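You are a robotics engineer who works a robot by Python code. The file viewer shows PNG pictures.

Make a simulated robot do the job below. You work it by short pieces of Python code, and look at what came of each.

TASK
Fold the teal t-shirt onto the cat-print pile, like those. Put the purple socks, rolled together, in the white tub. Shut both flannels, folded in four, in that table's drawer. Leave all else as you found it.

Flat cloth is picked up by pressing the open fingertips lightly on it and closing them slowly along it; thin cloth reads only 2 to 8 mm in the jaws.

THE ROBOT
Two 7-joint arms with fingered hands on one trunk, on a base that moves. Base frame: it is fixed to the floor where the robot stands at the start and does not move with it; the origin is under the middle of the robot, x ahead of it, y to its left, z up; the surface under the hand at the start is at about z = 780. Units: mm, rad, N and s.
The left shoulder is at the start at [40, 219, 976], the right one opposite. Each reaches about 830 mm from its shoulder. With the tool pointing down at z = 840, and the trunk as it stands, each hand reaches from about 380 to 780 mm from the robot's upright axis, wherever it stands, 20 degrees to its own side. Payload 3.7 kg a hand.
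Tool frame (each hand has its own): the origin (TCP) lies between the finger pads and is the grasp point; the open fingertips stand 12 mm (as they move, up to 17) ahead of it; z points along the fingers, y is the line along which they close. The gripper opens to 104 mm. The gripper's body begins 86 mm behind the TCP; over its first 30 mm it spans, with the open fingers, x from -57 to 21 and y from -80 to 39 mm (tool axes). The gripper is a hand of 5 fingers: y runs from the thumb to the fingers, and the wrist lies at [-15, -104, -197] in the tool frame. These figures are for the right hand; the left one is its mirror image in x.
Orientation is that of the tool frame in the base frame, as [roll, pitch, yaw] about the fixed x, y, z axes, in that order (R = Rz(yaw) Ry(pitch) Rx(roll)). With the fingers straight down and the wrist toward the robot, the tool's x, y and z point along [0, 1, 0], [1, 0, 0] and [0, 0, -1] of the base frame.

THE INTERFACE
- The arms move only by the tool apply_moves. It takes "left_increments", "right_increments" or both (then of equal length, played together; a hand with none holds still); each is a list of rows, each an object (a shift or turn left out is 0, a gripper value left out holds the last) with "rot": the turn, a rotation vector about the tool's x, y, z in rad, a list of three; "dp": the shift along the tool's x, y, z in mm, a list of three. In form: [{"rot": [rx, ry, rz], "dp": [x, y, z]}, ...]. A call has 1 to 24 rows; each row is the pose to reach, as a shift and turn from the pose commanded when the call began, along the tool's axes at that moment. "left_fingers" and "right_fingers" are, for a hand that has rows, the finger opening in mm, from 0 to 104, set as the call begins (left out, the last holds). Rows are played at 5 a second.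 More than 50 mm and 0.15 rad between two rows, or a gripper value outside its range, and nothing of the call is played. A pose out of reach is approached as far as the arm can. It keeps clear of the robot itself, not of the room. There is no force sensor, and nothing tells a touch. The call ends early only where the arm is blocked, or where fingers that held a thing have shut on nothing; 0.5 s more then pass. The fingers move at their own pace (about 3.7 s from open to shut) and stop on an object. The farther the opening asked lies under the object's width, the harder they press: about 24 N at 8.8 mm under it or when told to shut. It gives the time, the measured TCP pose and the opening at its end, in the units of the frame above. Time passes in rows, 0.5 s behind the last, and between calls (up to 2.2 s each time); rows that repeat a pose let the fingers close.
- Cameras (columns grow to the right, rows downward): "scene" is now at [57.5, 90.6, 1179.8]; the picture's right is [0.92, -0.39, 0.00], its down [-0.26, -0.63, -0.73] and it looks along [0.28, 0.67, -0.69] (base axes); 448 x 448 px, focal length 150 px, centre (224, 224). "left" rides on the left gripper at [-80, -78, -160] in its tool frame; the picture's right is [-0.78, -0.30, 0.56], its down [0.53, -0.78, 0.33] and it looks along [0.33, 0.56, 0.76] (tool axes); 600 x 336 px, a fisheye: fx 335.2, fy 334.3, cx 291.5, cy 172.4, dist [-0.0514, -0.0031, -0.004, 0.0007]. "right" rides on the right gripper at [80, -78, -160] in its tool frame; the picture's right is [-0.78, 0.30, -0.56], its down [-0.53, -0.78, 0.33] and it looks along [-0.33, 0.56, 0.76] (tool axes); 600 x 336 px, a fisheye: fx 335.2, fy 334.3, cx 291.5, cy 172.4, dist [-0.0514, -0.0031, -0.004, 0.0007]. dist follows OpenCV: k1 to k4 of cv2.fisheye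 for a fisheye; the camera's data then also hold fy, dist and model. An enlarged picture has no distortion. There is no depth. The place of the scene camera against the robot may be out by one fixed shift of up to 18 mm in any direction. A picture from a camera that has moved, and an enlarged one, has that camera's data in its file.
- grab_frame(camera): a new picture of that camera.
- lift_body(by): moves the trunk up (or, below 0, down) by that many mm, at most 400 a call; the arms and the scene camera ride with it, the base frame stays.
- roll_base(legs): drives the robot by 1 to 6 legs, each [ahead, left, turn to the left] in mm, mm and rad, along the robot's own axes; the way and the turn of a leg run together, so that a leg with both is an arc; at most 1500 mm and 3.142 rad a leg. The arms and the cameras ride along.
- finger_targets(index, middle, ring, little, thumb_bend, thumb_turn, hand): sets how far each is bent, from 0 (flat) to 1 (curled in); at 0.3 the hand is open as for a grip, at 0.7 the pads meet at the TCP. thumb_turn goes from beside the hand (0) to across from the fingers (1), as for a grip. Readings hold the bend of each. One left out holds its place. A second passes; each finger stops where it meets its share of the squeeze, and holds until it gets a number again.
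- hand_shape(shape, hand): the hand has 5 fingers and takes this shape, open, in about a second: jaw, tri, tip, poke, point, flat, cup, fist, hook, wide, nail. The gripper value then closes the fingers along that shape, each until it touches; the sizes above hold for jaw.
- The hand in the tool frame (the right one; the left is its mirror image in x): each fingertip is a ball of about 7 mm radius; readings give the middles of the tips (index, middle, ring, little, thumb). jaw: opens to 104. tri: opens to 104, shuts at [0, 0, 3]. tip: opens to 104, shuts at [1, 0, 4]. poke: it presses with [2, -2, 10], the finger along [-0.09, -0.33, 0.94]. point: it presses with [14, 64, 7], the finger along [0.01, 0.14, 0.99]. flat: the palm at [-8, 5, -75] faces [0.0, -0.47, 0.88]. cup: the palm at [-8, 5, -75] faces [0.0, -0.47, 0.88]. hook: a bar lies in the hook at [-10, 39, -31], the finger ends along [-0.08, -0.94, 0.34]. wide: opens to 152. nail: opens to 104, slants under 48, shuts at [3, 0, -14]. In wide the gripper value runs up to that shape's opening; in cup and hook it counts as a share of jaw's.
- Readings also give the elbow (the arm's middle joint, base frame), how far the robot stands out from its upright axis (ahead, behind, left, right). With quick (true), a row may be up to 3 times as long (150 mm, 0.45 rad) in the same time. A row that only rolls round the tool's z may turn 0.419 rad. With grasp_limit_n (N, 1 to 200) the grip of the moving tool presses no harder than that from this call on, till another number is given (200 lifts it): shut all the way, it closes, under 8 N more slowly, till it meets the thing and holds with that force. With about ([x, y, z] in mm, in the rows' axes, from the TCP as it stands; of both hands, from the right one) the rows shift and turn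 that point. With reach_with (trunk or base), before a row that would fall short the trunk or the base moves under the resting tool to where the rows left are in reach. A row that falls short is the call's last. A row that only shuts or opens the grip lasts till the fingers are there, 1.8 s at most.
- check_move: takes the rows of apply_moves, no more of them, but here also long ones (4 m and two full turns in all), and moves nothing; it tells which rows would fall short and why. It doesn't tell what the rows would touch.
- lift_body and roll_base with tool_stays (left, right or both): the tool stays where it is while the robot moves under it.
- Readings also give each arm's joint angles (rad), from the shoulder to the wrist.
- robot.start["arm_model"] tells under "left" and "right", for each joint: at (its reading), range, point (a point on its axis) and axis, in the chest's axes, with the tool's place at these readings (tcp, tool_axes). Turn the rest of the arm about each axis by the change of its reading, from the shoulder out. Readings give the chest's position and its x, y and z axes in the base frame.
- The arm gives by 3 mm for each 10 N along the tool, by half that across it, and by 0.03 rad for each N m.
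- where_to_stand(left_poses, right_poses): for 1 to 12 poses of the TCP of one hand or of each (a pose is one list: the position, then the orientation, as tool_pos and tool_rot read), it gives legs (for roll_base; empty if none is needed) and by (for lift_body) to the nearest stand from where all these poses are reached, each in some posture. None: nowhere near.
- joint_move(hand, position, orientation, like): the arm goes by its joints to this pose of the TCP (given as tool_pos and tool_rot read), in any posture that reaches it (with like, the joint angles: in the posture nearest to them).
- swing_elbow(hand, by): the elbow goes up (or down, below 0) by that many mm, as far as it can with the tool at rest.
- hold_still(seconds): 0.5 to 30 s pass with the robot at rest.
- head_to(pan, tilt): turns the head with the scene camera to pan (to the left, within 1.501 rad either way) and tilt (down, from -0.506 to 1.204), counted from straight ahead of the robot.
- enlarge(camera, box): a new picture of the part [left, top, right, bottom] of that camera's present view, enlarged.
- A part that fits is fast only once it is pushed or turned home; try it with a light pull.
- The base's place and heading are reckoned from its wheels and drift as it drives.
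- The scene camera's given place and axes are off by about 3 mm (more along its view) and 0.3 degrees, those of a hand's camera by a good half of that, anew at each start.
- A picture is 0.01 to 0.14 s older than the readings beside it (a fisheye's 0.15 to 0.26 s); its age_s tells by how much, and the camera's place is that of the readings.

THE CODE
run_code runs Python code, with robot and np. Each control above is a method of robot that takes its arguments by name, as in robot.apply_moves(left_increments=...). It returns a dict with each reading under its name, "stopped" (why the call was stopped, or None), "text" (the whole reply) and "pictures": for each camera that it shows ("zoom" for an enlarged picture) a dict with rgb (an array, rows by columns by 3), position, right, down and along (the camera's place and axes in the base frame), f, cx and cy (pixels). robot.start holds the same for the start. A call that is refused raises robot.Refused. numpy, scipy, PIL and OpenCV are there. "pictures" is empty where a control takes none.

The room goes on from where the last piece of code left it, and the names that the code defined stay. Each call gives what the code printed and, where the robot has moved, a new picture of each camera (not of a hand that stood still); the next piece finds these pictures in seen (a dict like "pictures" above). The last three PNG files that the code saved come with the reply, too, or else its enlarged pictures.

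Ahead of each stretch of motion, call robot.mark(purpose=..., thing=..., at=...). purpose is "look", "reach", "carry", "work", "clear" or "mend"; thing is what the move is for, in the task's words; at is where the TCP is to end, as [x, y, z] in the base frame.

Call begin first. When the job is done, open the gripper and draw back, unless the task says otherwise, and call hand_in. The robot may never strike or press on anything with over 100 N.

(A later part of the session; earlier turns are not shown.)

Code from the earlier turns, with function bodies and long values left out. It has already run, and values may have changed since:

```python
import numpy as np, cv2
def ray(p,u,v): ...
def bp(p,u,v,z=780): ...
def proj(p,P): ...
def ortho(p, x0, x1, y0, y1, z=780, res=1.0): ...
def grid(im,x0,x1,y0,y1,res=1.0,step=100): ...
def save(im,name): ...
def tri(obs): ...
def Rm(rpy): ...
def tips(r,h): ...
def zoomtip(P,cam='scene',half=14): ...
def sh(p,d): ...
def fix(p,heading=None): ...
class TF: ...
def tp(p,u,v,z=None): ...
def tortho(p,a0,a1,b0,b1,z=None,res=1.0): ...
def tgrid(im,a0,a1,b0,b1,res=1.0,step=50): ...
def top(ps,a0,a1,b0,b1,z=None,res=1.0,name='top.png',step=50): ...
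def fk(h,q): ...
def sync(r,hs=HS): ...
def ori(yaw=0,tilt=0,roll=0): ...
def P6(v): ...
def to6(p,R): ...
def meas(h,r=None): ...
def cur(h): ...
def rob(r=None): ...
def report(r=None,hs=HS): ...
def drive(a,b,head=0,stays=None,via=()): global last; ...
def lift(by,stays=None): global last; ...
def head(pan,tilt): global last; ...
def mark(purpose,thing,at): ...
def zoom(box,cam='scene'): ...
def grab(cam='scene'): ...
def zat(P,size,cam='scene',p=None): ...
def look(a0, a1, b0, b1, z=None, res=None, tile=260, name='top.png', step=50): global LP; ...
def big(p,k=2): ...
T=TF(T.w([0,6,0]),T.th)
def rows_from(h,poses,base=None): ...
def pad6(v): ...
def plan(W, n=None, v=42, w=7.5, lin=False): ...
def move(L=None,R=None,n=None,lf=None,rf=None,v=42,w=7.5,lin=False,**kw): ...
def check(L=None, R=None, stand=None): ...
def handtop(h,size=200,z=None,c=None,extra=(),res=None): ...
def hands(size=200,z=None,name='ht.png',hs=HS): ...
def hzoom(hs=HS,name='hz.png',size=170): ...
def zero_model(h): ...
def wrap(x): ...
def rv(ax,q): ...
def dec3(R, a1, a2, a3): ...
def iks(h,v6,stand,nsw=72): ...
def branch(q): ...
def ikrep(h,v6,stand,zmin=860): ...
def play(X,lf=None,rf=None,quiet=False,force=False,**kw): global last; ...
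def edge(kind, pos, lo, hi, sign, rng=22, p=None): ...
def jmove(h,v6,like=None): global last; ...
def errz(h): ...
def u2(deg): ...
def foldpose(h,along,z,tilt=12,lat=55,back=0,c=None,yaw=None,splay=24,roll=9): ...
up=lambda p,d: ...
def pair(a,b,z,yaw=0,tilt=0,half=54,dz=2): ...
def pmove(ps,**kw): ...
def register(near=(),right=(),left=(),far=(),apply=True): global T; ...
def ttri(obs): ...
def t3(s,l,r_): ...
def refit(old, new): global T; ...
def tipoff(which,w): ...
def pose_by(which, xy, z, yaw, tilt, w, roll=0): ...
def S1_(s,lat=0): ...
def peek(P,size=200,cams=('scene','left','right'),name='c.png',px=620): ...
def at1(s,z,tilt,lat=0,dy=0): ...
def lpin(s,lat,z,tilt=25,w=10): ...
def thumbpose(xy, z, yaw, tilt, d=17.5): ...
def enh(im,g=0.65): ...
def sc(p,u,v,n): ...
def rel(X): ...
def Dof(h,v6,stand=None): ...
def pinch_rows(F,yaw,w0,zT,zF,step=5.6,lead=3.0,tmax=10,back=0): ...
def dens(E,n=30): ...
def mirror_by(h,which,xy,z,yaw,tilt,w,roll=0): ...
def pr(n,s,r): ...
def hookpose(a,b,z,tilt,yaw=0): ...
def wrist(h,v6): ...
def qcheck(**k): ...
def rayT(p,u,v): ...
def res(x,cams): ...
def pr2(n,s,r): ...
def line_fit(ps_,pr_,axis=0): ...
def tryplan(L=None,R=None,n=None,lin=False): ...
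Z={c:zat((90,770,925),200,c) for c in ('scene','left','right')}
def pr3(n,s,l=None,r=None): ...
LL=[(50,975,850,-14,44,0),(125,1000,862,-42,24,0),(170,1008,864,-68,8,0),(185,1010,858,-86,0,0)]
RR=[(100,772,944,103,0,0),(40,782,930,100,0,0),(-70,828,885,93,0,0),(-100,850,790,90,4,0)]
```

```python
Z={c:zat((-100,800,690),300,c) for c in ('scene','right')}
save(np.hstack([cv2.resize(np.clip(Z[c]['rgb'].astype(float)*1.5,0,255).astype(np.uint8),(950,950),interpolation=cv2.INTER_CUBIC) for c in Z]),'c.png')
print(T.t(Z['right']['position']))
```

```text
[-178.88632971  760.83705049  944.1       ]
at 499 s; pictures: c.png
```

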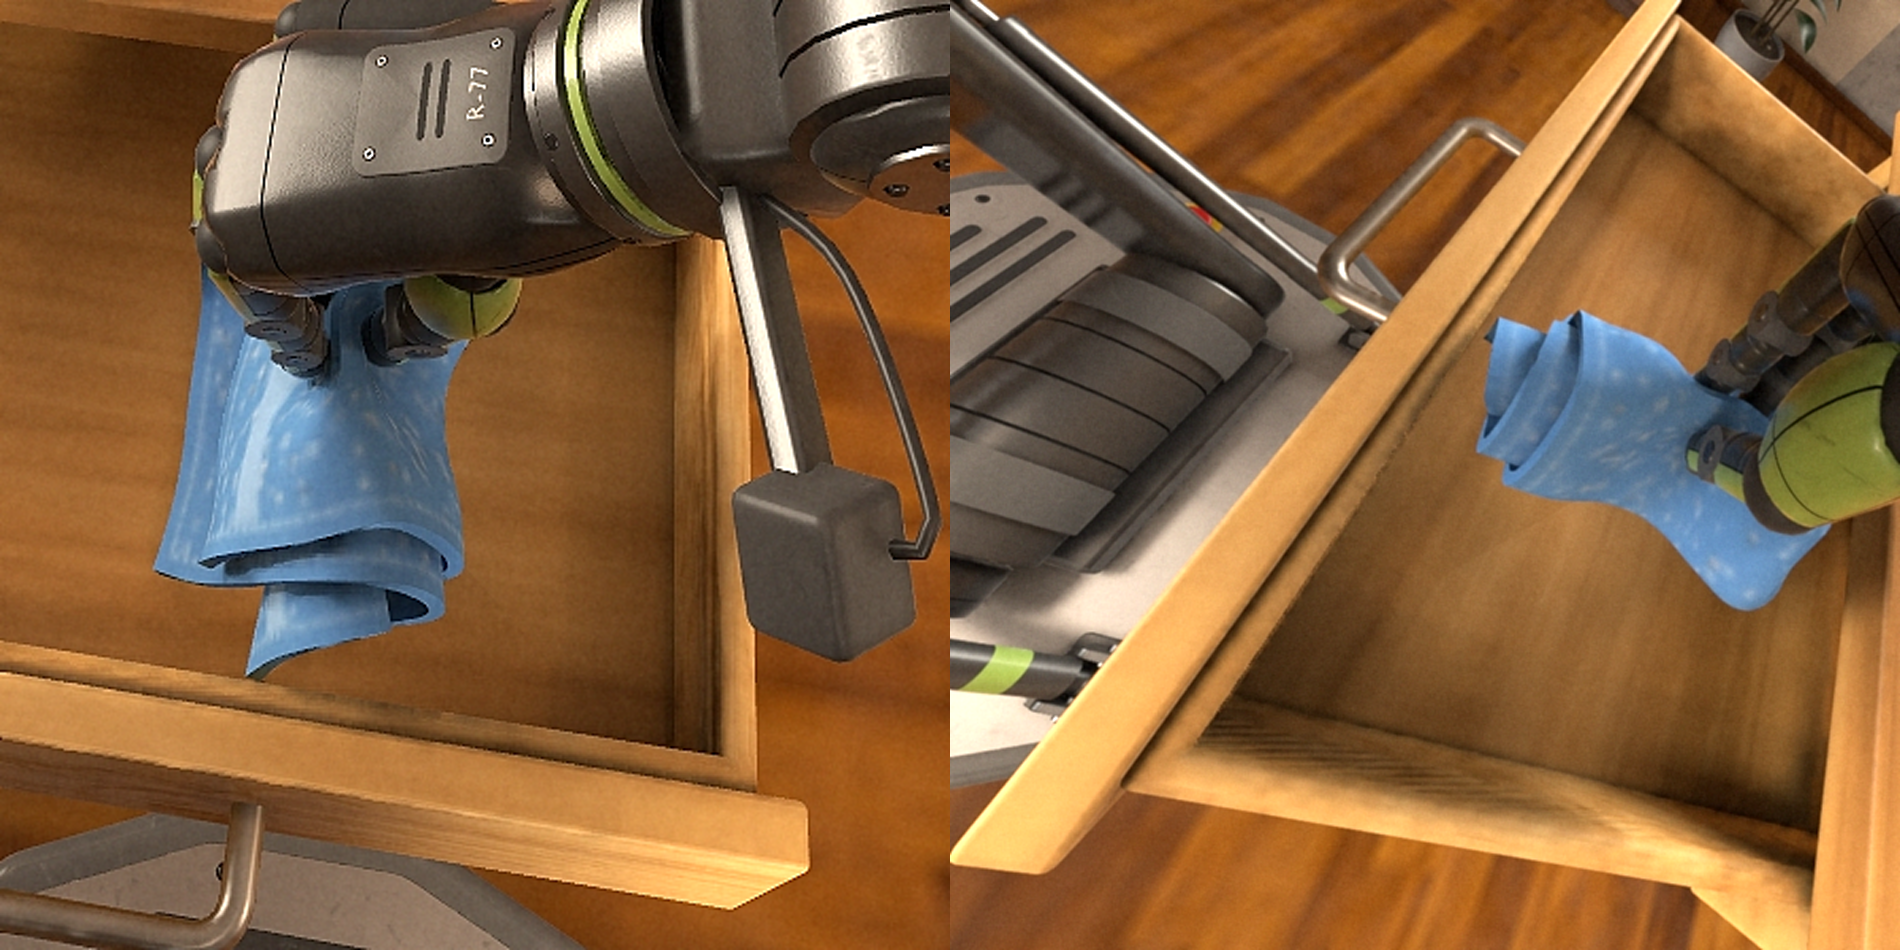

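```python
Rz_=Z['right']
sw=zat((-100,905,700),480,'scene')
for z in (645,650,655,660,665):
    l=np.mean([tp(*sc(Rz_,u-950,v,950),z)[1] for u,v in [(1640,113),(1720,178),(1805,242)]]); r=np.mean([tp(*sc(Rz_,u-950,v,950),z)[1] for u,v in [(1240,694),(1500,752),(1810,830)]])
    ls=tp(*sc(sw,160,370,950),z)[1]; rs_=tp(*sc(Z['scene'],674,500,950),z)[1]
    print('floor',z,'right cam',round(l,1),round(r,1),round(l-r,1),'scene',ls,rs_,round(ls-rs_,1))
for z in (735,740,745):
    l=np.mean([tp(*sc(Rz_,u-950,v,950),z)[1] for u,v in [(1680,24),(1780,108),(1878,193)]]); r=np.mean([tp(*sc(Rz_,u-950,v,950),z)[1] for u,v in [(1197,745),(1450,800),(1690,850)]])
    print('rim',z,round(l,1),round(r,1),round(l-r,1),'front inner a',tp(*sc(Rz_,1197-950,745,950),z)[0],tp(*sc(Rz_,1500-950,295,950),z)[0])
```

```text
floor 645 right cam 1118.9 726.6 392.3 scene 1101.4 730.6 370.8
floor 650 right cam 1113.0 727.2 385.8 scene 1099.5 731.4 368.1
floor 655 right cam 1107.0 727.7 379.2 scene 1097.5 732.3 365.2
floor 660 right cam 1101.0 728.3 372.7 scene 1095.6 733.2 362.4
floor 665 right cam 1095.0 728.9 366.1 scene 1093.7 734.0 359.7
rim 735 1114.1 725.1 389.0 front inner a -180.2 -182.9
rim 740 1105.7 725.9 379.8 front inner a -180.2 -182.8
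rim 745 1097.2 726.8 370.4 front inner a -180.2 -182.7
at 499 s; pictures: 1829_zoom.png
```

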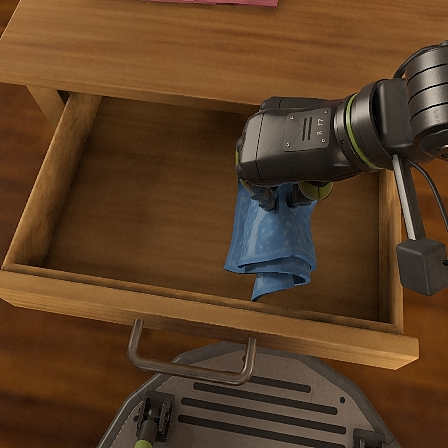

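```python
RR=[(-94,850,752,90,6,0),(-91,838,735,90,5,0),(-87,818,716,90,0,0),(-85,812,702,90,-5,0)]
mark('carry','blue flannel',(-85,815,688))
move(R=RR,n=[2,2,2,2],quiet=True)
report(hs=('right',))
peek((-95,825,680),230,cams=('scene','right','left'))
```

```text
t 500.5 stopped None robot [-401.2  827.    -0.2 1118.9]
  right meas [-83.8 813.  703.7  90.   -4.8  -0.3] err [ 1.2  1.   1.7  0.   0.2 -0.3] w 0.0 elbow [ -85.  468. 1051.]
     q [1.363, 0.518, -2.077, 1.955, 1.1, -0.538, 0.042] bend [0.7, 0.71, 0.71, 0.71, 0.62, 1.0]
     tips [[-90.1, 815.2, 699.3], [-71.0, 814.7, 699.2], [-56.6, 813.1, 702.7], [-39.9, 815.5, 715.1], [-82.1, 793.8, 702.3]]
at 501 s; pictures: scene, right, c.png
```

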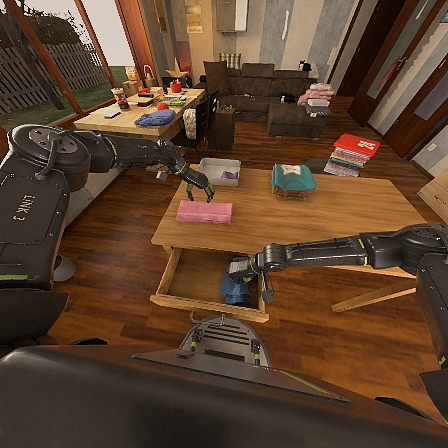

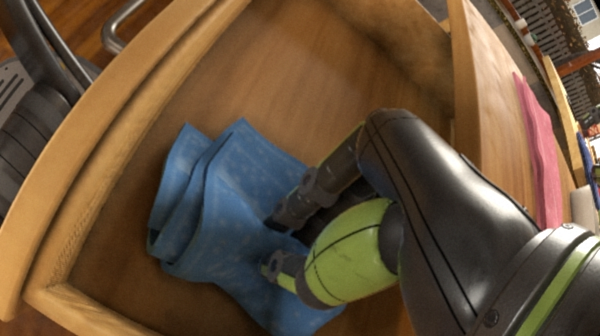

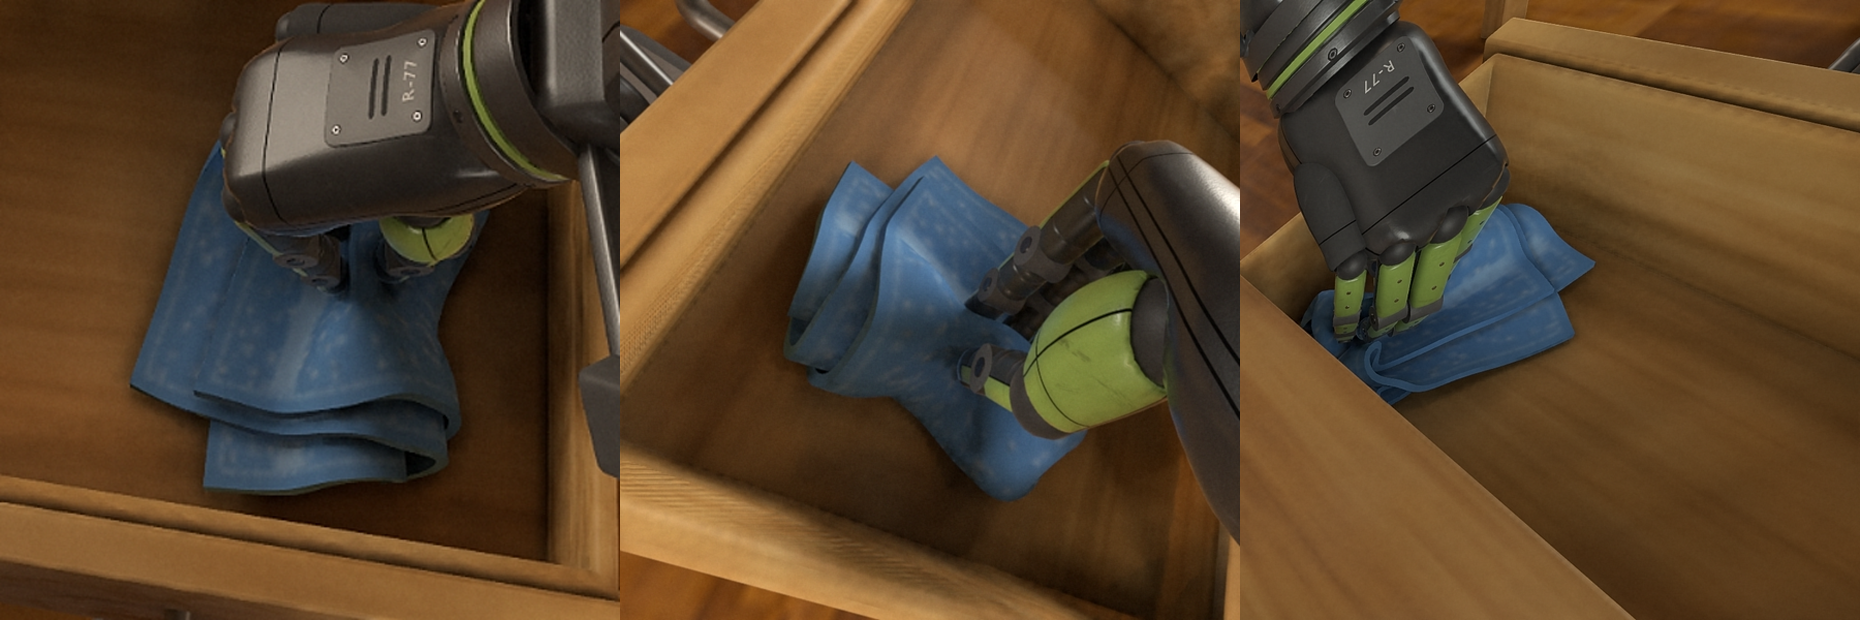

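```python
RR=[(-85,822,698,90,-10,0),(-85,832,688,90,-12,0)]
mark('carry','blue flannel',RR[-1])
move(R=RR,n=[2,2],quiet=True)
report(hs=('right',))
peek((-95,825,680),230,cams=('scene','right','left'))
```

```text
t 501.8 stopped None robot [-401.2  826.9   -0.2 1118.5]
  right meas [-84.6 832.1 692.5  89.8 -12.2  -0.4] err [ 0.4  0.1  4.5 -0.2 -0.2 -0.4] w 0.0 elbow [ -66.  514. 1049.]
     q [1.37, 0.36, -2.079, 1.881, 1.098, -0.668, 0.147] bend [0.71, 0.71, 0.72, 0.71, 0.62, 1.0]
     tips [[-90.9, 831.6, 688.9], [-71.9, 832.3, 688.3], [-57.6, 831.5, 692.9], [-40.7, 835.9, 703.5], [-82.6, 811.7, 692.6]]
at 502 s; pictures: scene, right, c.png
```

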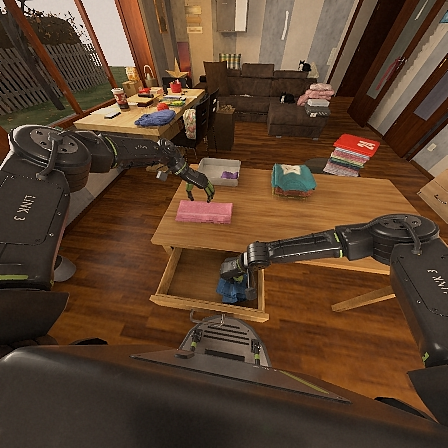

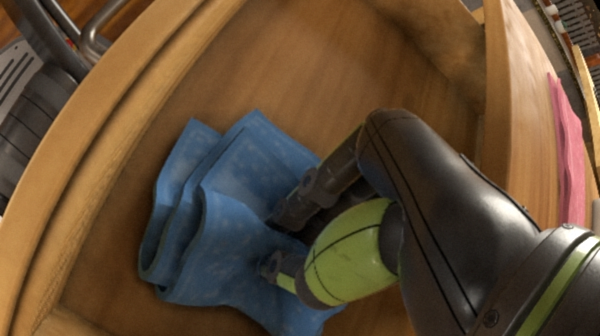

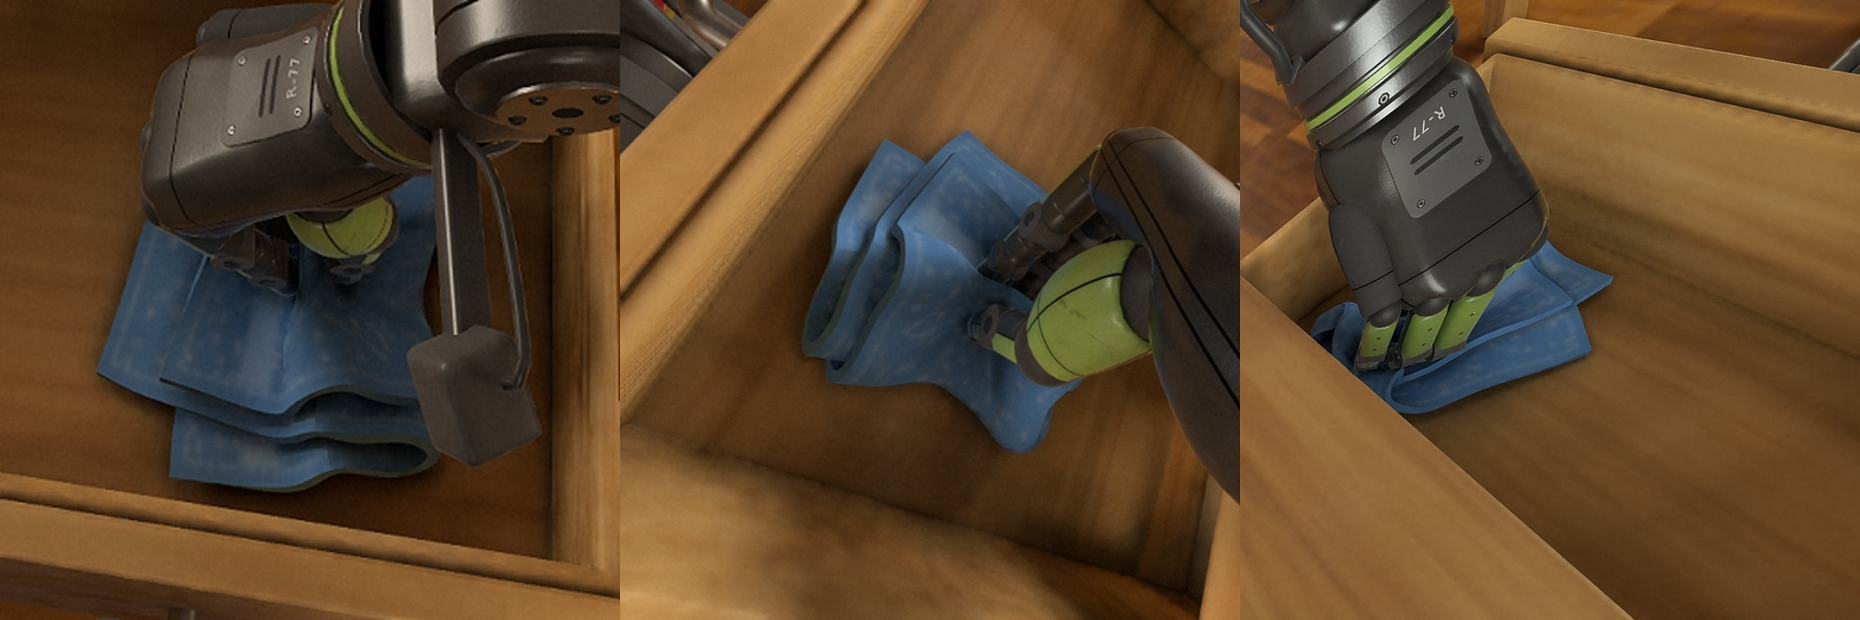

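```python
RR=[(-85,828,691.5,90,-5,0),(-85,824,690.5,90,0,0),(-85,824,690.5,90,0,0)]
mark('clear','blue flannel',RR[-1])
move(R=RR,n=[3,3,4],rf=56,lin=True,grasp_limit_n=200,quiet=True)
report(hs=('right',))
peek((-95,825,680),230,cams=('scene','right','left'))
```

```text
t 504.2 stopped None robot [-401.3  827.    -0.2 1118.3]
  right meas [-84.  825.5 692.8  89.8   0.2  -0.1] err [ 1.   1.5  2.3 -0.2  0.2 -0.1] w 31.5 elbow [ -88.  467. 1038.]
     q [1.318, 0.522, -2.082, 1.915, 1.08, -0.426, 0.019] bend [0.59, 0.58, 0.61, 0.62, 0.59, 1.0]
     tips [[-90.6, 848.1, 689.3], [-72.4, 848.3, 689.6], [-56.9, 844.3, 691.8], [-41.1, 846.0, 705.6], [-84.2, 806.2, 690.7]]
at 505 s; pictures: scene, right, c.png
```

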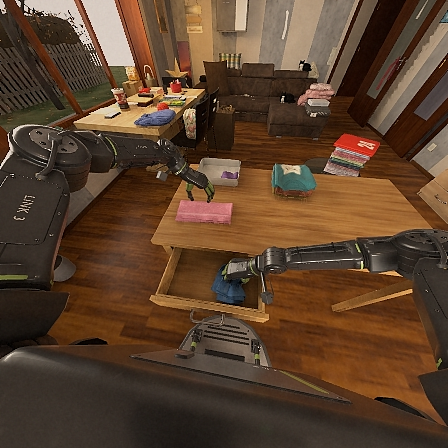

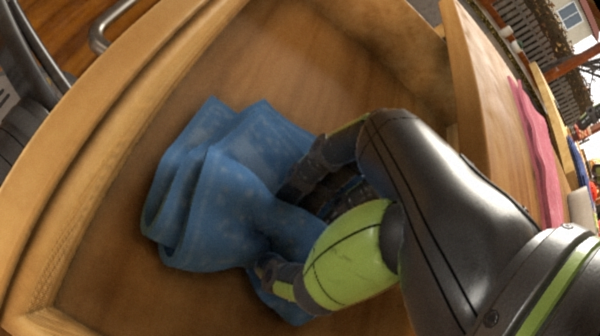

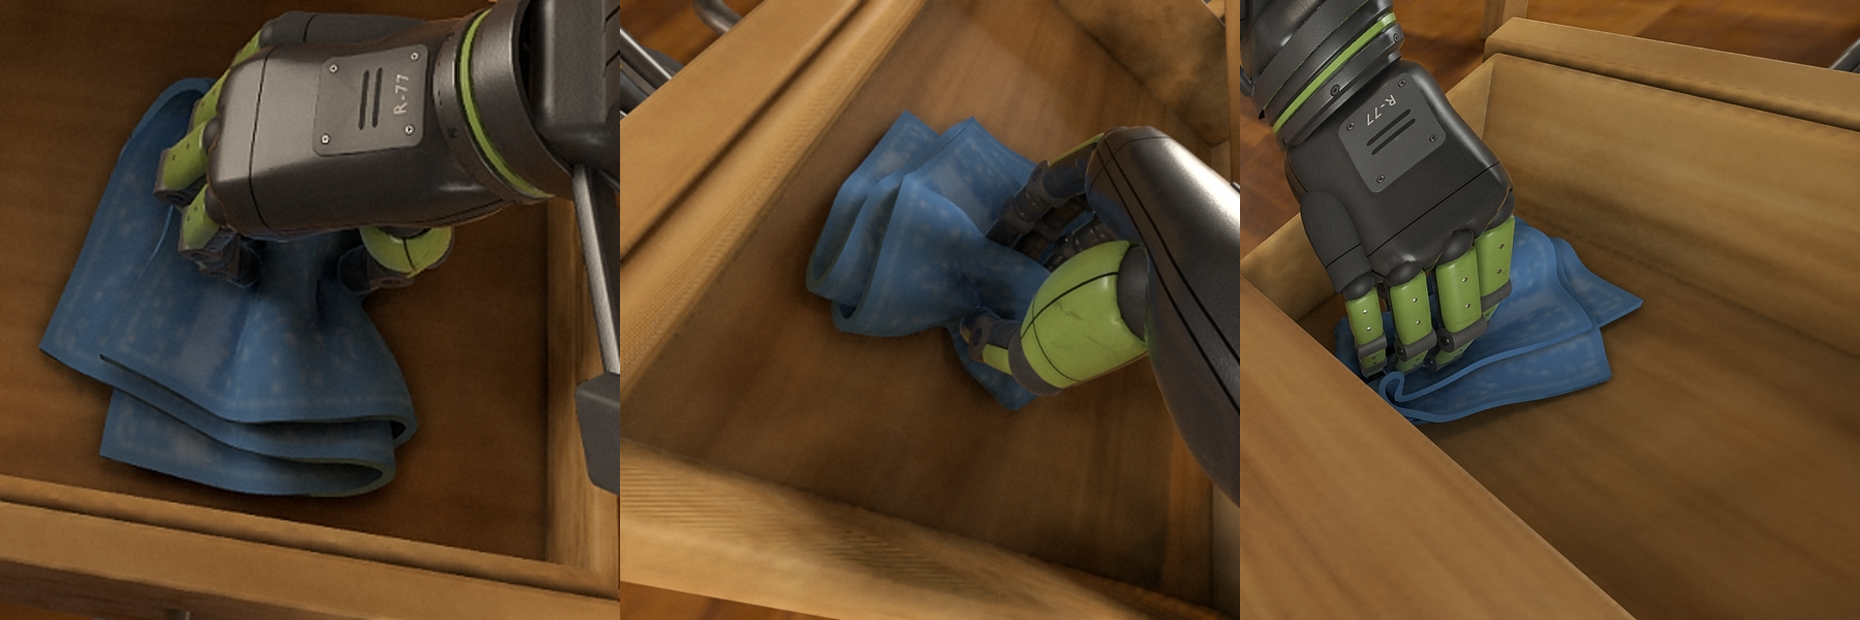

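```python
RR=[(-85,826,702,90,0,0),(-85,828,735,90,0,0)]
move(R=RR,n=[3,3],quiet=True)
report(hs=('right',))
peek((-95,835,680),240,cams=('scene','right','left'))
```

```text
t 506.5 stopped None robot [-401.2  827.    -0.2 1118.2]
  right meas [-84.6 827.6 735.3  89.7  -0.1   0. ] err [ 0.4 -0.4  0.3 -0.3 -0.1  0. ] w 55.2 elbow [ -86.  460. 1063.]
     q [1.403, 0.546, -2.046, 2.012, 1.134, -0.499, 0.049] bend [0.48, 0.48, 0.49, 0.49, 0.49, 1.0]
     tips [[-91.0, 863.3, 730.9], [-73.1, 862.3, 731.0], [-56.7, 861.7, 734.9], [-41.1, 864.5, 747.5], [-84.7, 791.4, 732.9]]
at 507 s; pictures: scene, right, c.png
```

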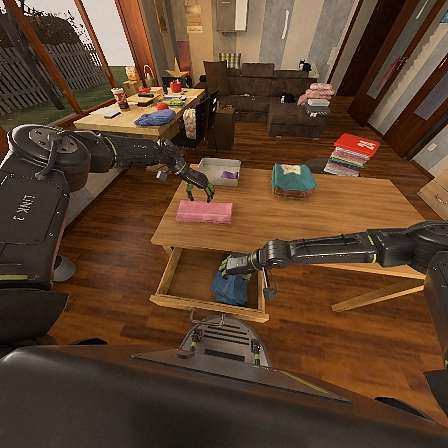

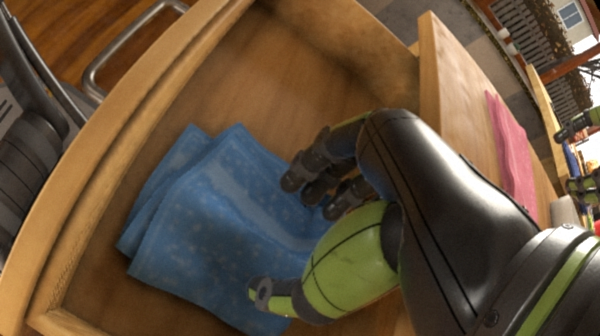

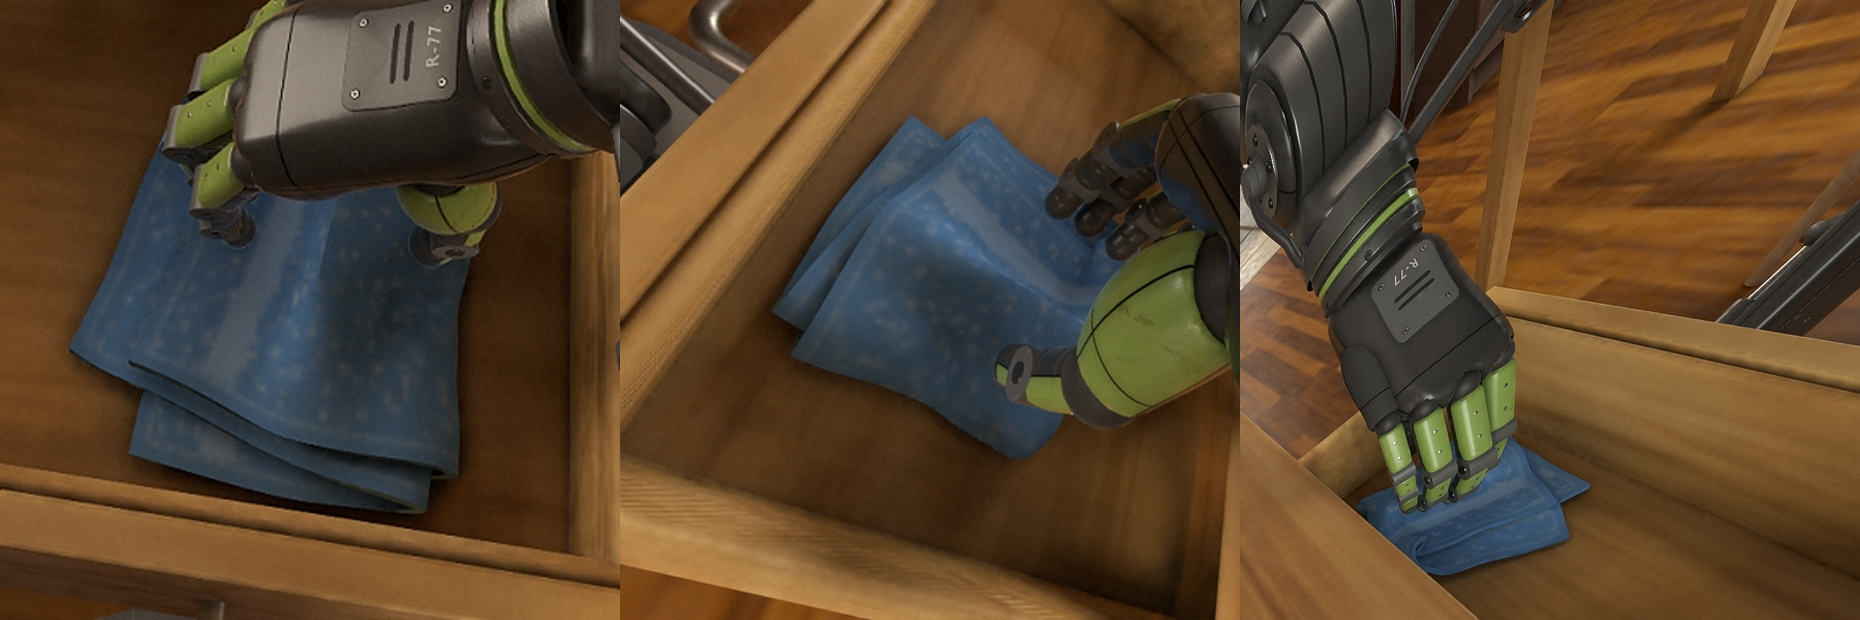

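```python
Z={c:zat((-95,840,680),190,c) for c in ('scene','right','left')}
save(np.hstack([cv2.resize(np.clip(Z[c]['rgb'].astype(float)*1.7,0,255).astype(np.uint8),(660,660),interpolation=cv2.INTER_CUBIC) for c in Z]),'c.png')
def stereoz(pa,pb,a0,a1,b0,b1,zs,win=15,res=0.5):
    best=None
    for z in zs:
        A=cv2.cvtColor(tortho(pa,a0,a1,b0,b1,z,res),cv2.COLOR_RGB2GRAY).astype(np.float32); B=cv2.cvtColor(tortho(pb,a0,a1,b0,b1,z,res),cv2.COLOR_RGB2GRAY).astype(np.float32)
        hp=lambda X: cv2.GaussianBlur(X,(0,0),1.5)-cv2.GaussianBlur(X,(0,0),6)
        A,B=hp(A),hp(B); g=lambda X: cv2.GaussianBlur(X,(0,0),win)
        c=g(A*B)/np.sqrt(g(A*A)*g(B*B)+1e-6)
        if best is None: best=c; zb=np.full(c.shape,float(z))
        else: k=c>best; best[k]=c[k]; zb[k]=z
    return zb,best
top([Z['right']],-190,0,740,940,z=685,res=0.25,name='d.png')
```

```text
at 507 s; pictures: c.png, d.png
```

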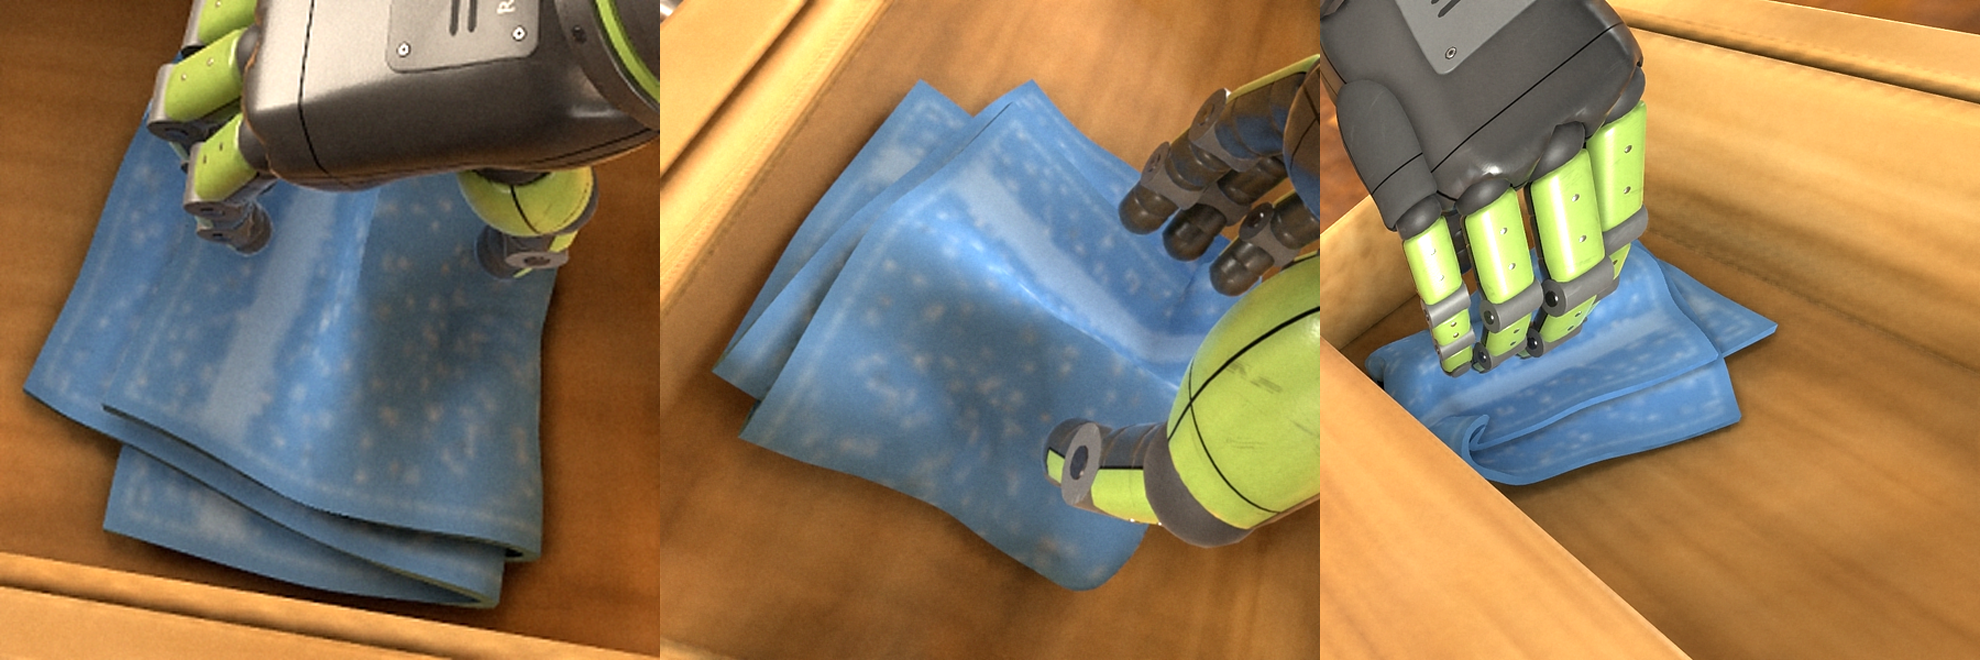

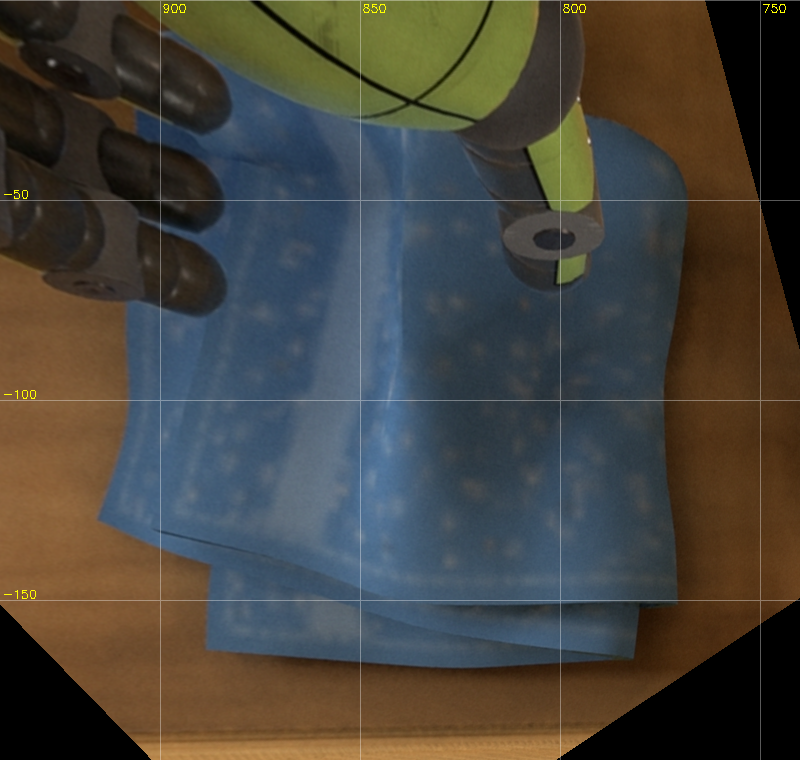

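```python
look(80,300,850,1186,z=788,name='top.png')
zl=[zat((185,b,788),200,'left') for b in (900,1000,1120)]
top(zl,80,300,850,1186,z=788,res=0.3,name='d.png')
print(T.t(zl[0]['position']))
```

```text
[ 100.4764099  1082.28787055 1018.3       ]
at 507 s; pictures: top.png, d.png
```

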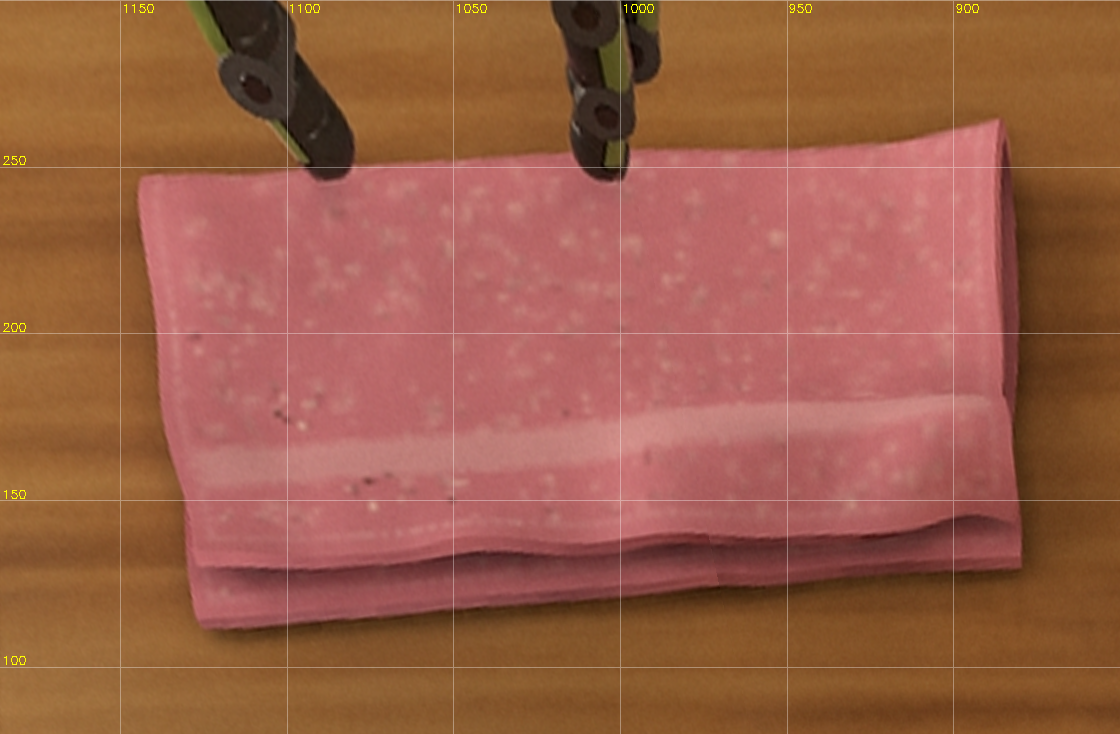

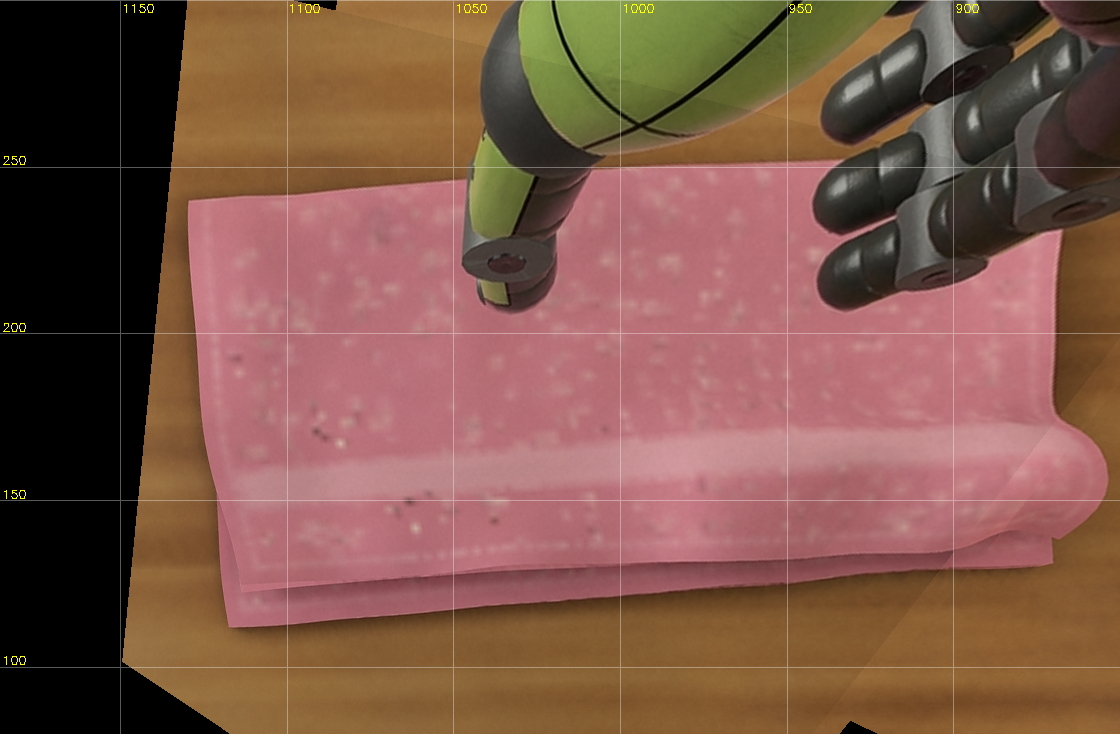

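```python
Lp=(181,1002,793,-86.5,0,0)
LL=[(182,1003,815,-86.5,0,0),Lp]
RR=[(-88,805,805,90,0,0),(-90,765,845,90,0,0)]
print(Dof('left',Lp),[Dof('right',p) for p in RR])
mark('reach','pink flannel',Lp)
move(L=LL,R=RR,n=[3,3],quiet=True)
report(hs=('left',))
peek((181,1002,795),200,cams=('scene','left'),px=700)
look(-200,30,720,1110,z=682)
```

```text
568 [325, 302]
t 508.4 stopped None robot [-401.3  827.    -0.2 1121.5]
  left meas [ 182.1 1002.1  794.7  -86.6    0.2   -0.1] err [ 1.1  0.1  1.7 -0.1  0.2 -0.1] w 56.8 elbow [ -70. 1176. 1113.]
     q [1.576, 0.466, -2.169, 0.885, -0.428, 0.991, 1.581] bend [0.49, 0.49, 0.48, 0.49, 0.48, 1.0]
     tips [[178.2, 966.8, 791.6], [195.3, 967.6, 789.9], [210.9, 967.3, 794.4], [227.3, 968.3, 807.1], [179.9, 1037.4, 791.7]]
at 508 s; pictures: scene, right, left, c.png, top.png
```

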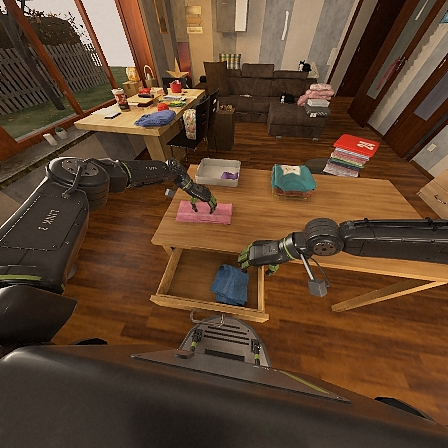

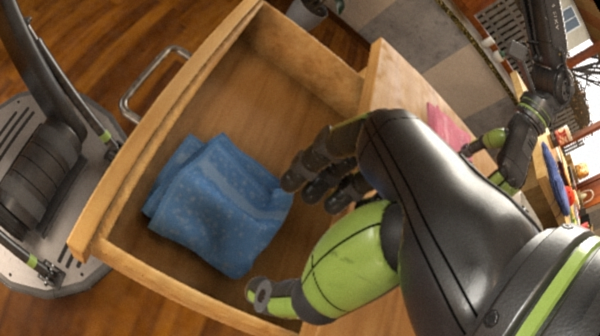

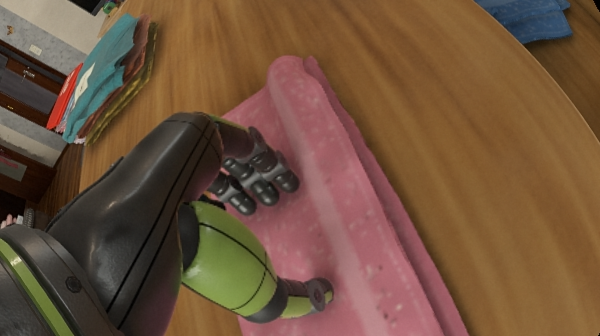

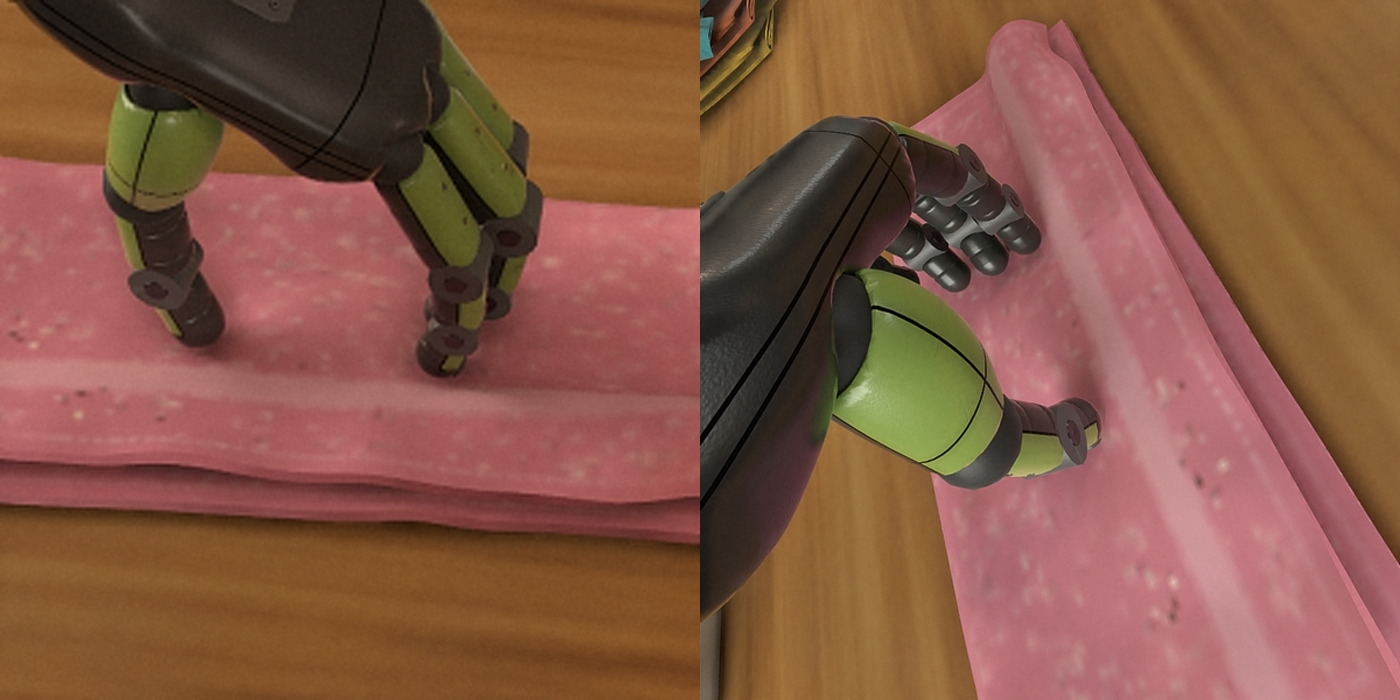

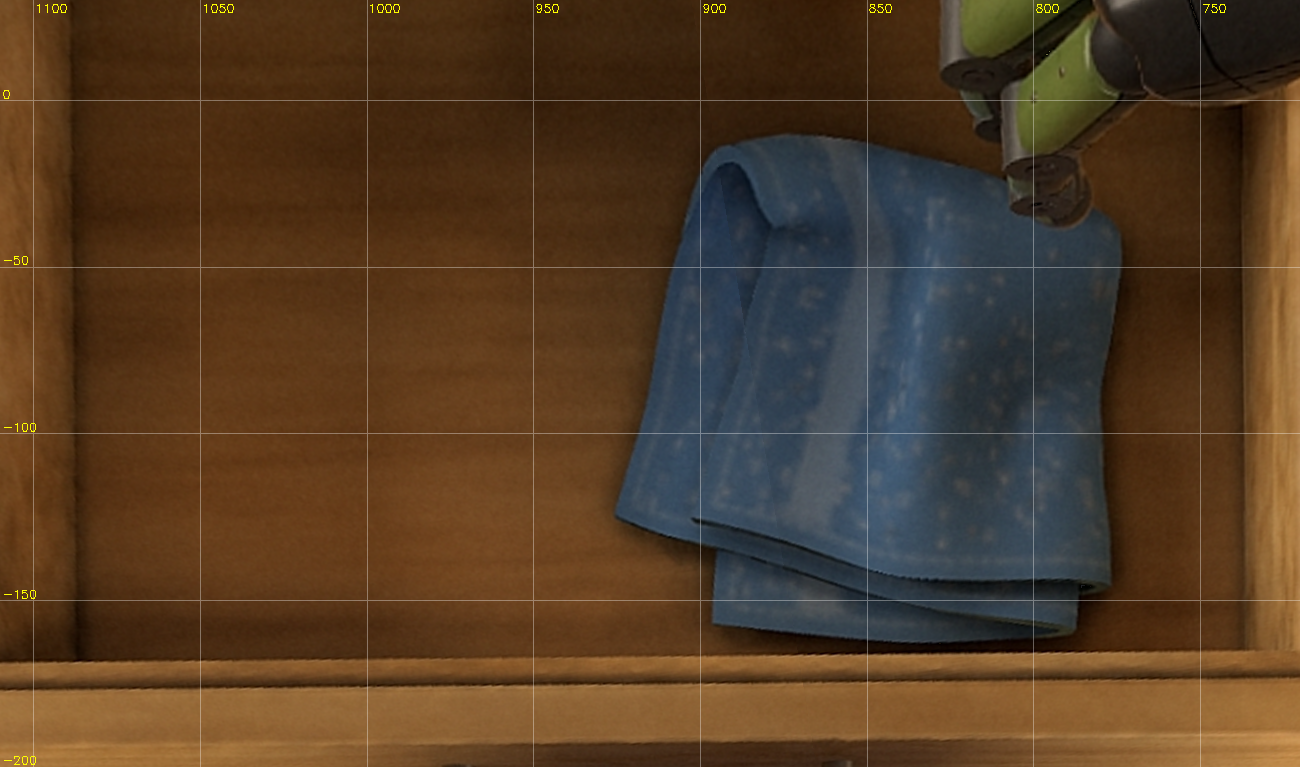

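```python
p0=(181,1002,790.5,-86.5,0,0)
mark('reach','pink flannel',p0)
move(L=[p0,up(p0,0.5),up(p0,3),up(p0,3.5)],n=[1,6,3,2],lin=True,lf=0,grasp_limit_n=22,quiet=True)
report(hs=('left',))
peek((181,1002,800),300,cams=('scene','left','right'))
```

```text
t 511.2 stopped None robot [-401.2  826.9   -0.2 1121.5]
  left meas [ 182.  1001.3  796.2  -86.6    0.2    0. ] err [ 1.  -0.7  2.2 -0.1  0.2  0. ] w 0.0 elbow [ -71. 1176. 1114.]
     q [1.58, 0.468, -2.169, 0.894, -0.429, 0.988, 1.585] bend [0.69, 0.7, 0.71, 0.72, 0.68, 1.0]
     tips [[175.4, 996.2, 791.6], [193.2, 997.0, 790.7], [209.0, 1002.6, 795.2], [224.0, 1002.0, 807.4], [181.9, 1021.2, 792.1]]
at 511 s; pictures: scene, left, c.png
```

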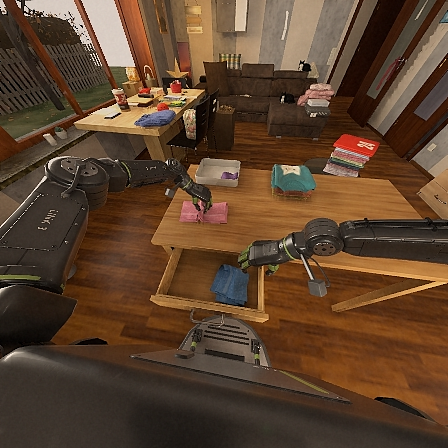

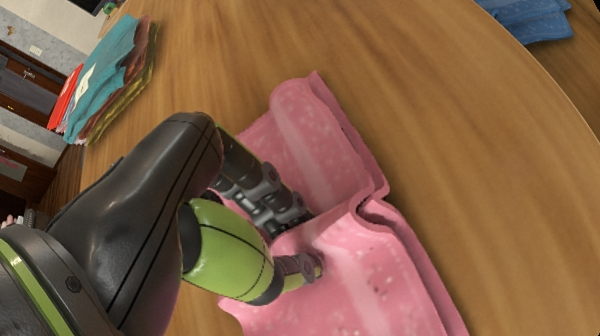

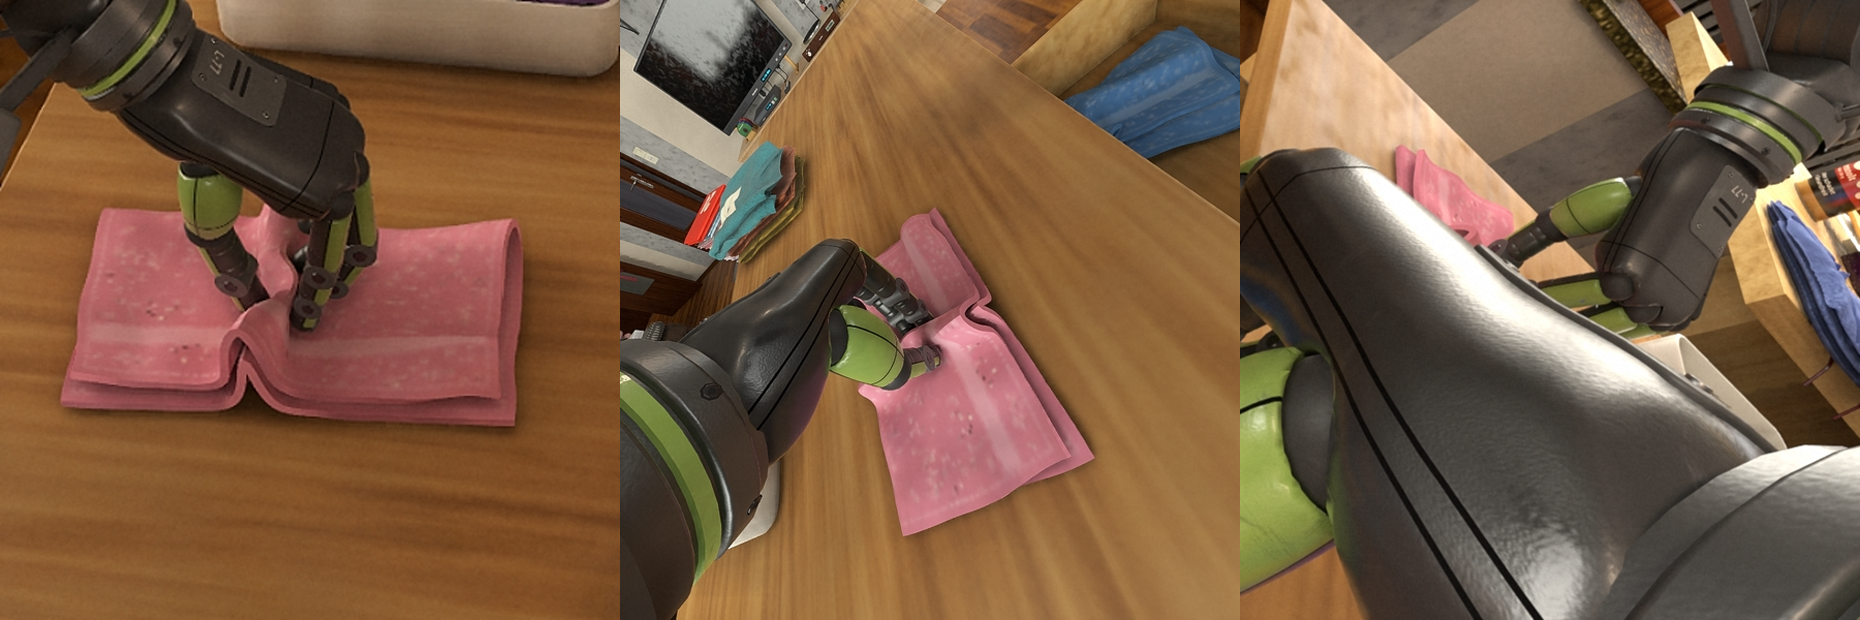

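```python
LL=[(181,1003,830,-86.5,0,0),(172,1008,895,-87,0,0),(120,1025,925,-88,-6,0)]
mark('carry','pink flannel',(-95,965,690))
move(L=LL,n=[3,4,4],quiet=True)
report(hs=('left',))
peek((120,1025,880),260,cams=('scene','left','right'))
```

```text
t 513.9 stopped None robot [-401.3  827.    -0.2 1118.7]
  left meas [ 120.4 1025.6  924.   -87.9   -5.9    0. ] err [ 0.4  0.6 -1.   0.1  0.1  0. ] w 0.0 elbow [-123. 1239. 1207.]
     q [1.969, 0.696, -2.197, 1.384, -0.665, 1.037, 1.93] bend [0.7, 0.71, 0.72, 0.72, 0.67, 1.0]
     tips [[114.5, 1024.0, 919.8], [134.6, 1023.7, 918.7], [147.9, 1026.2, 924.5], [162.5, 1024.2, 935.0], [123.3, 1042.6, 921.9]]
at 515 s; pictures: scene, left, c.png
```

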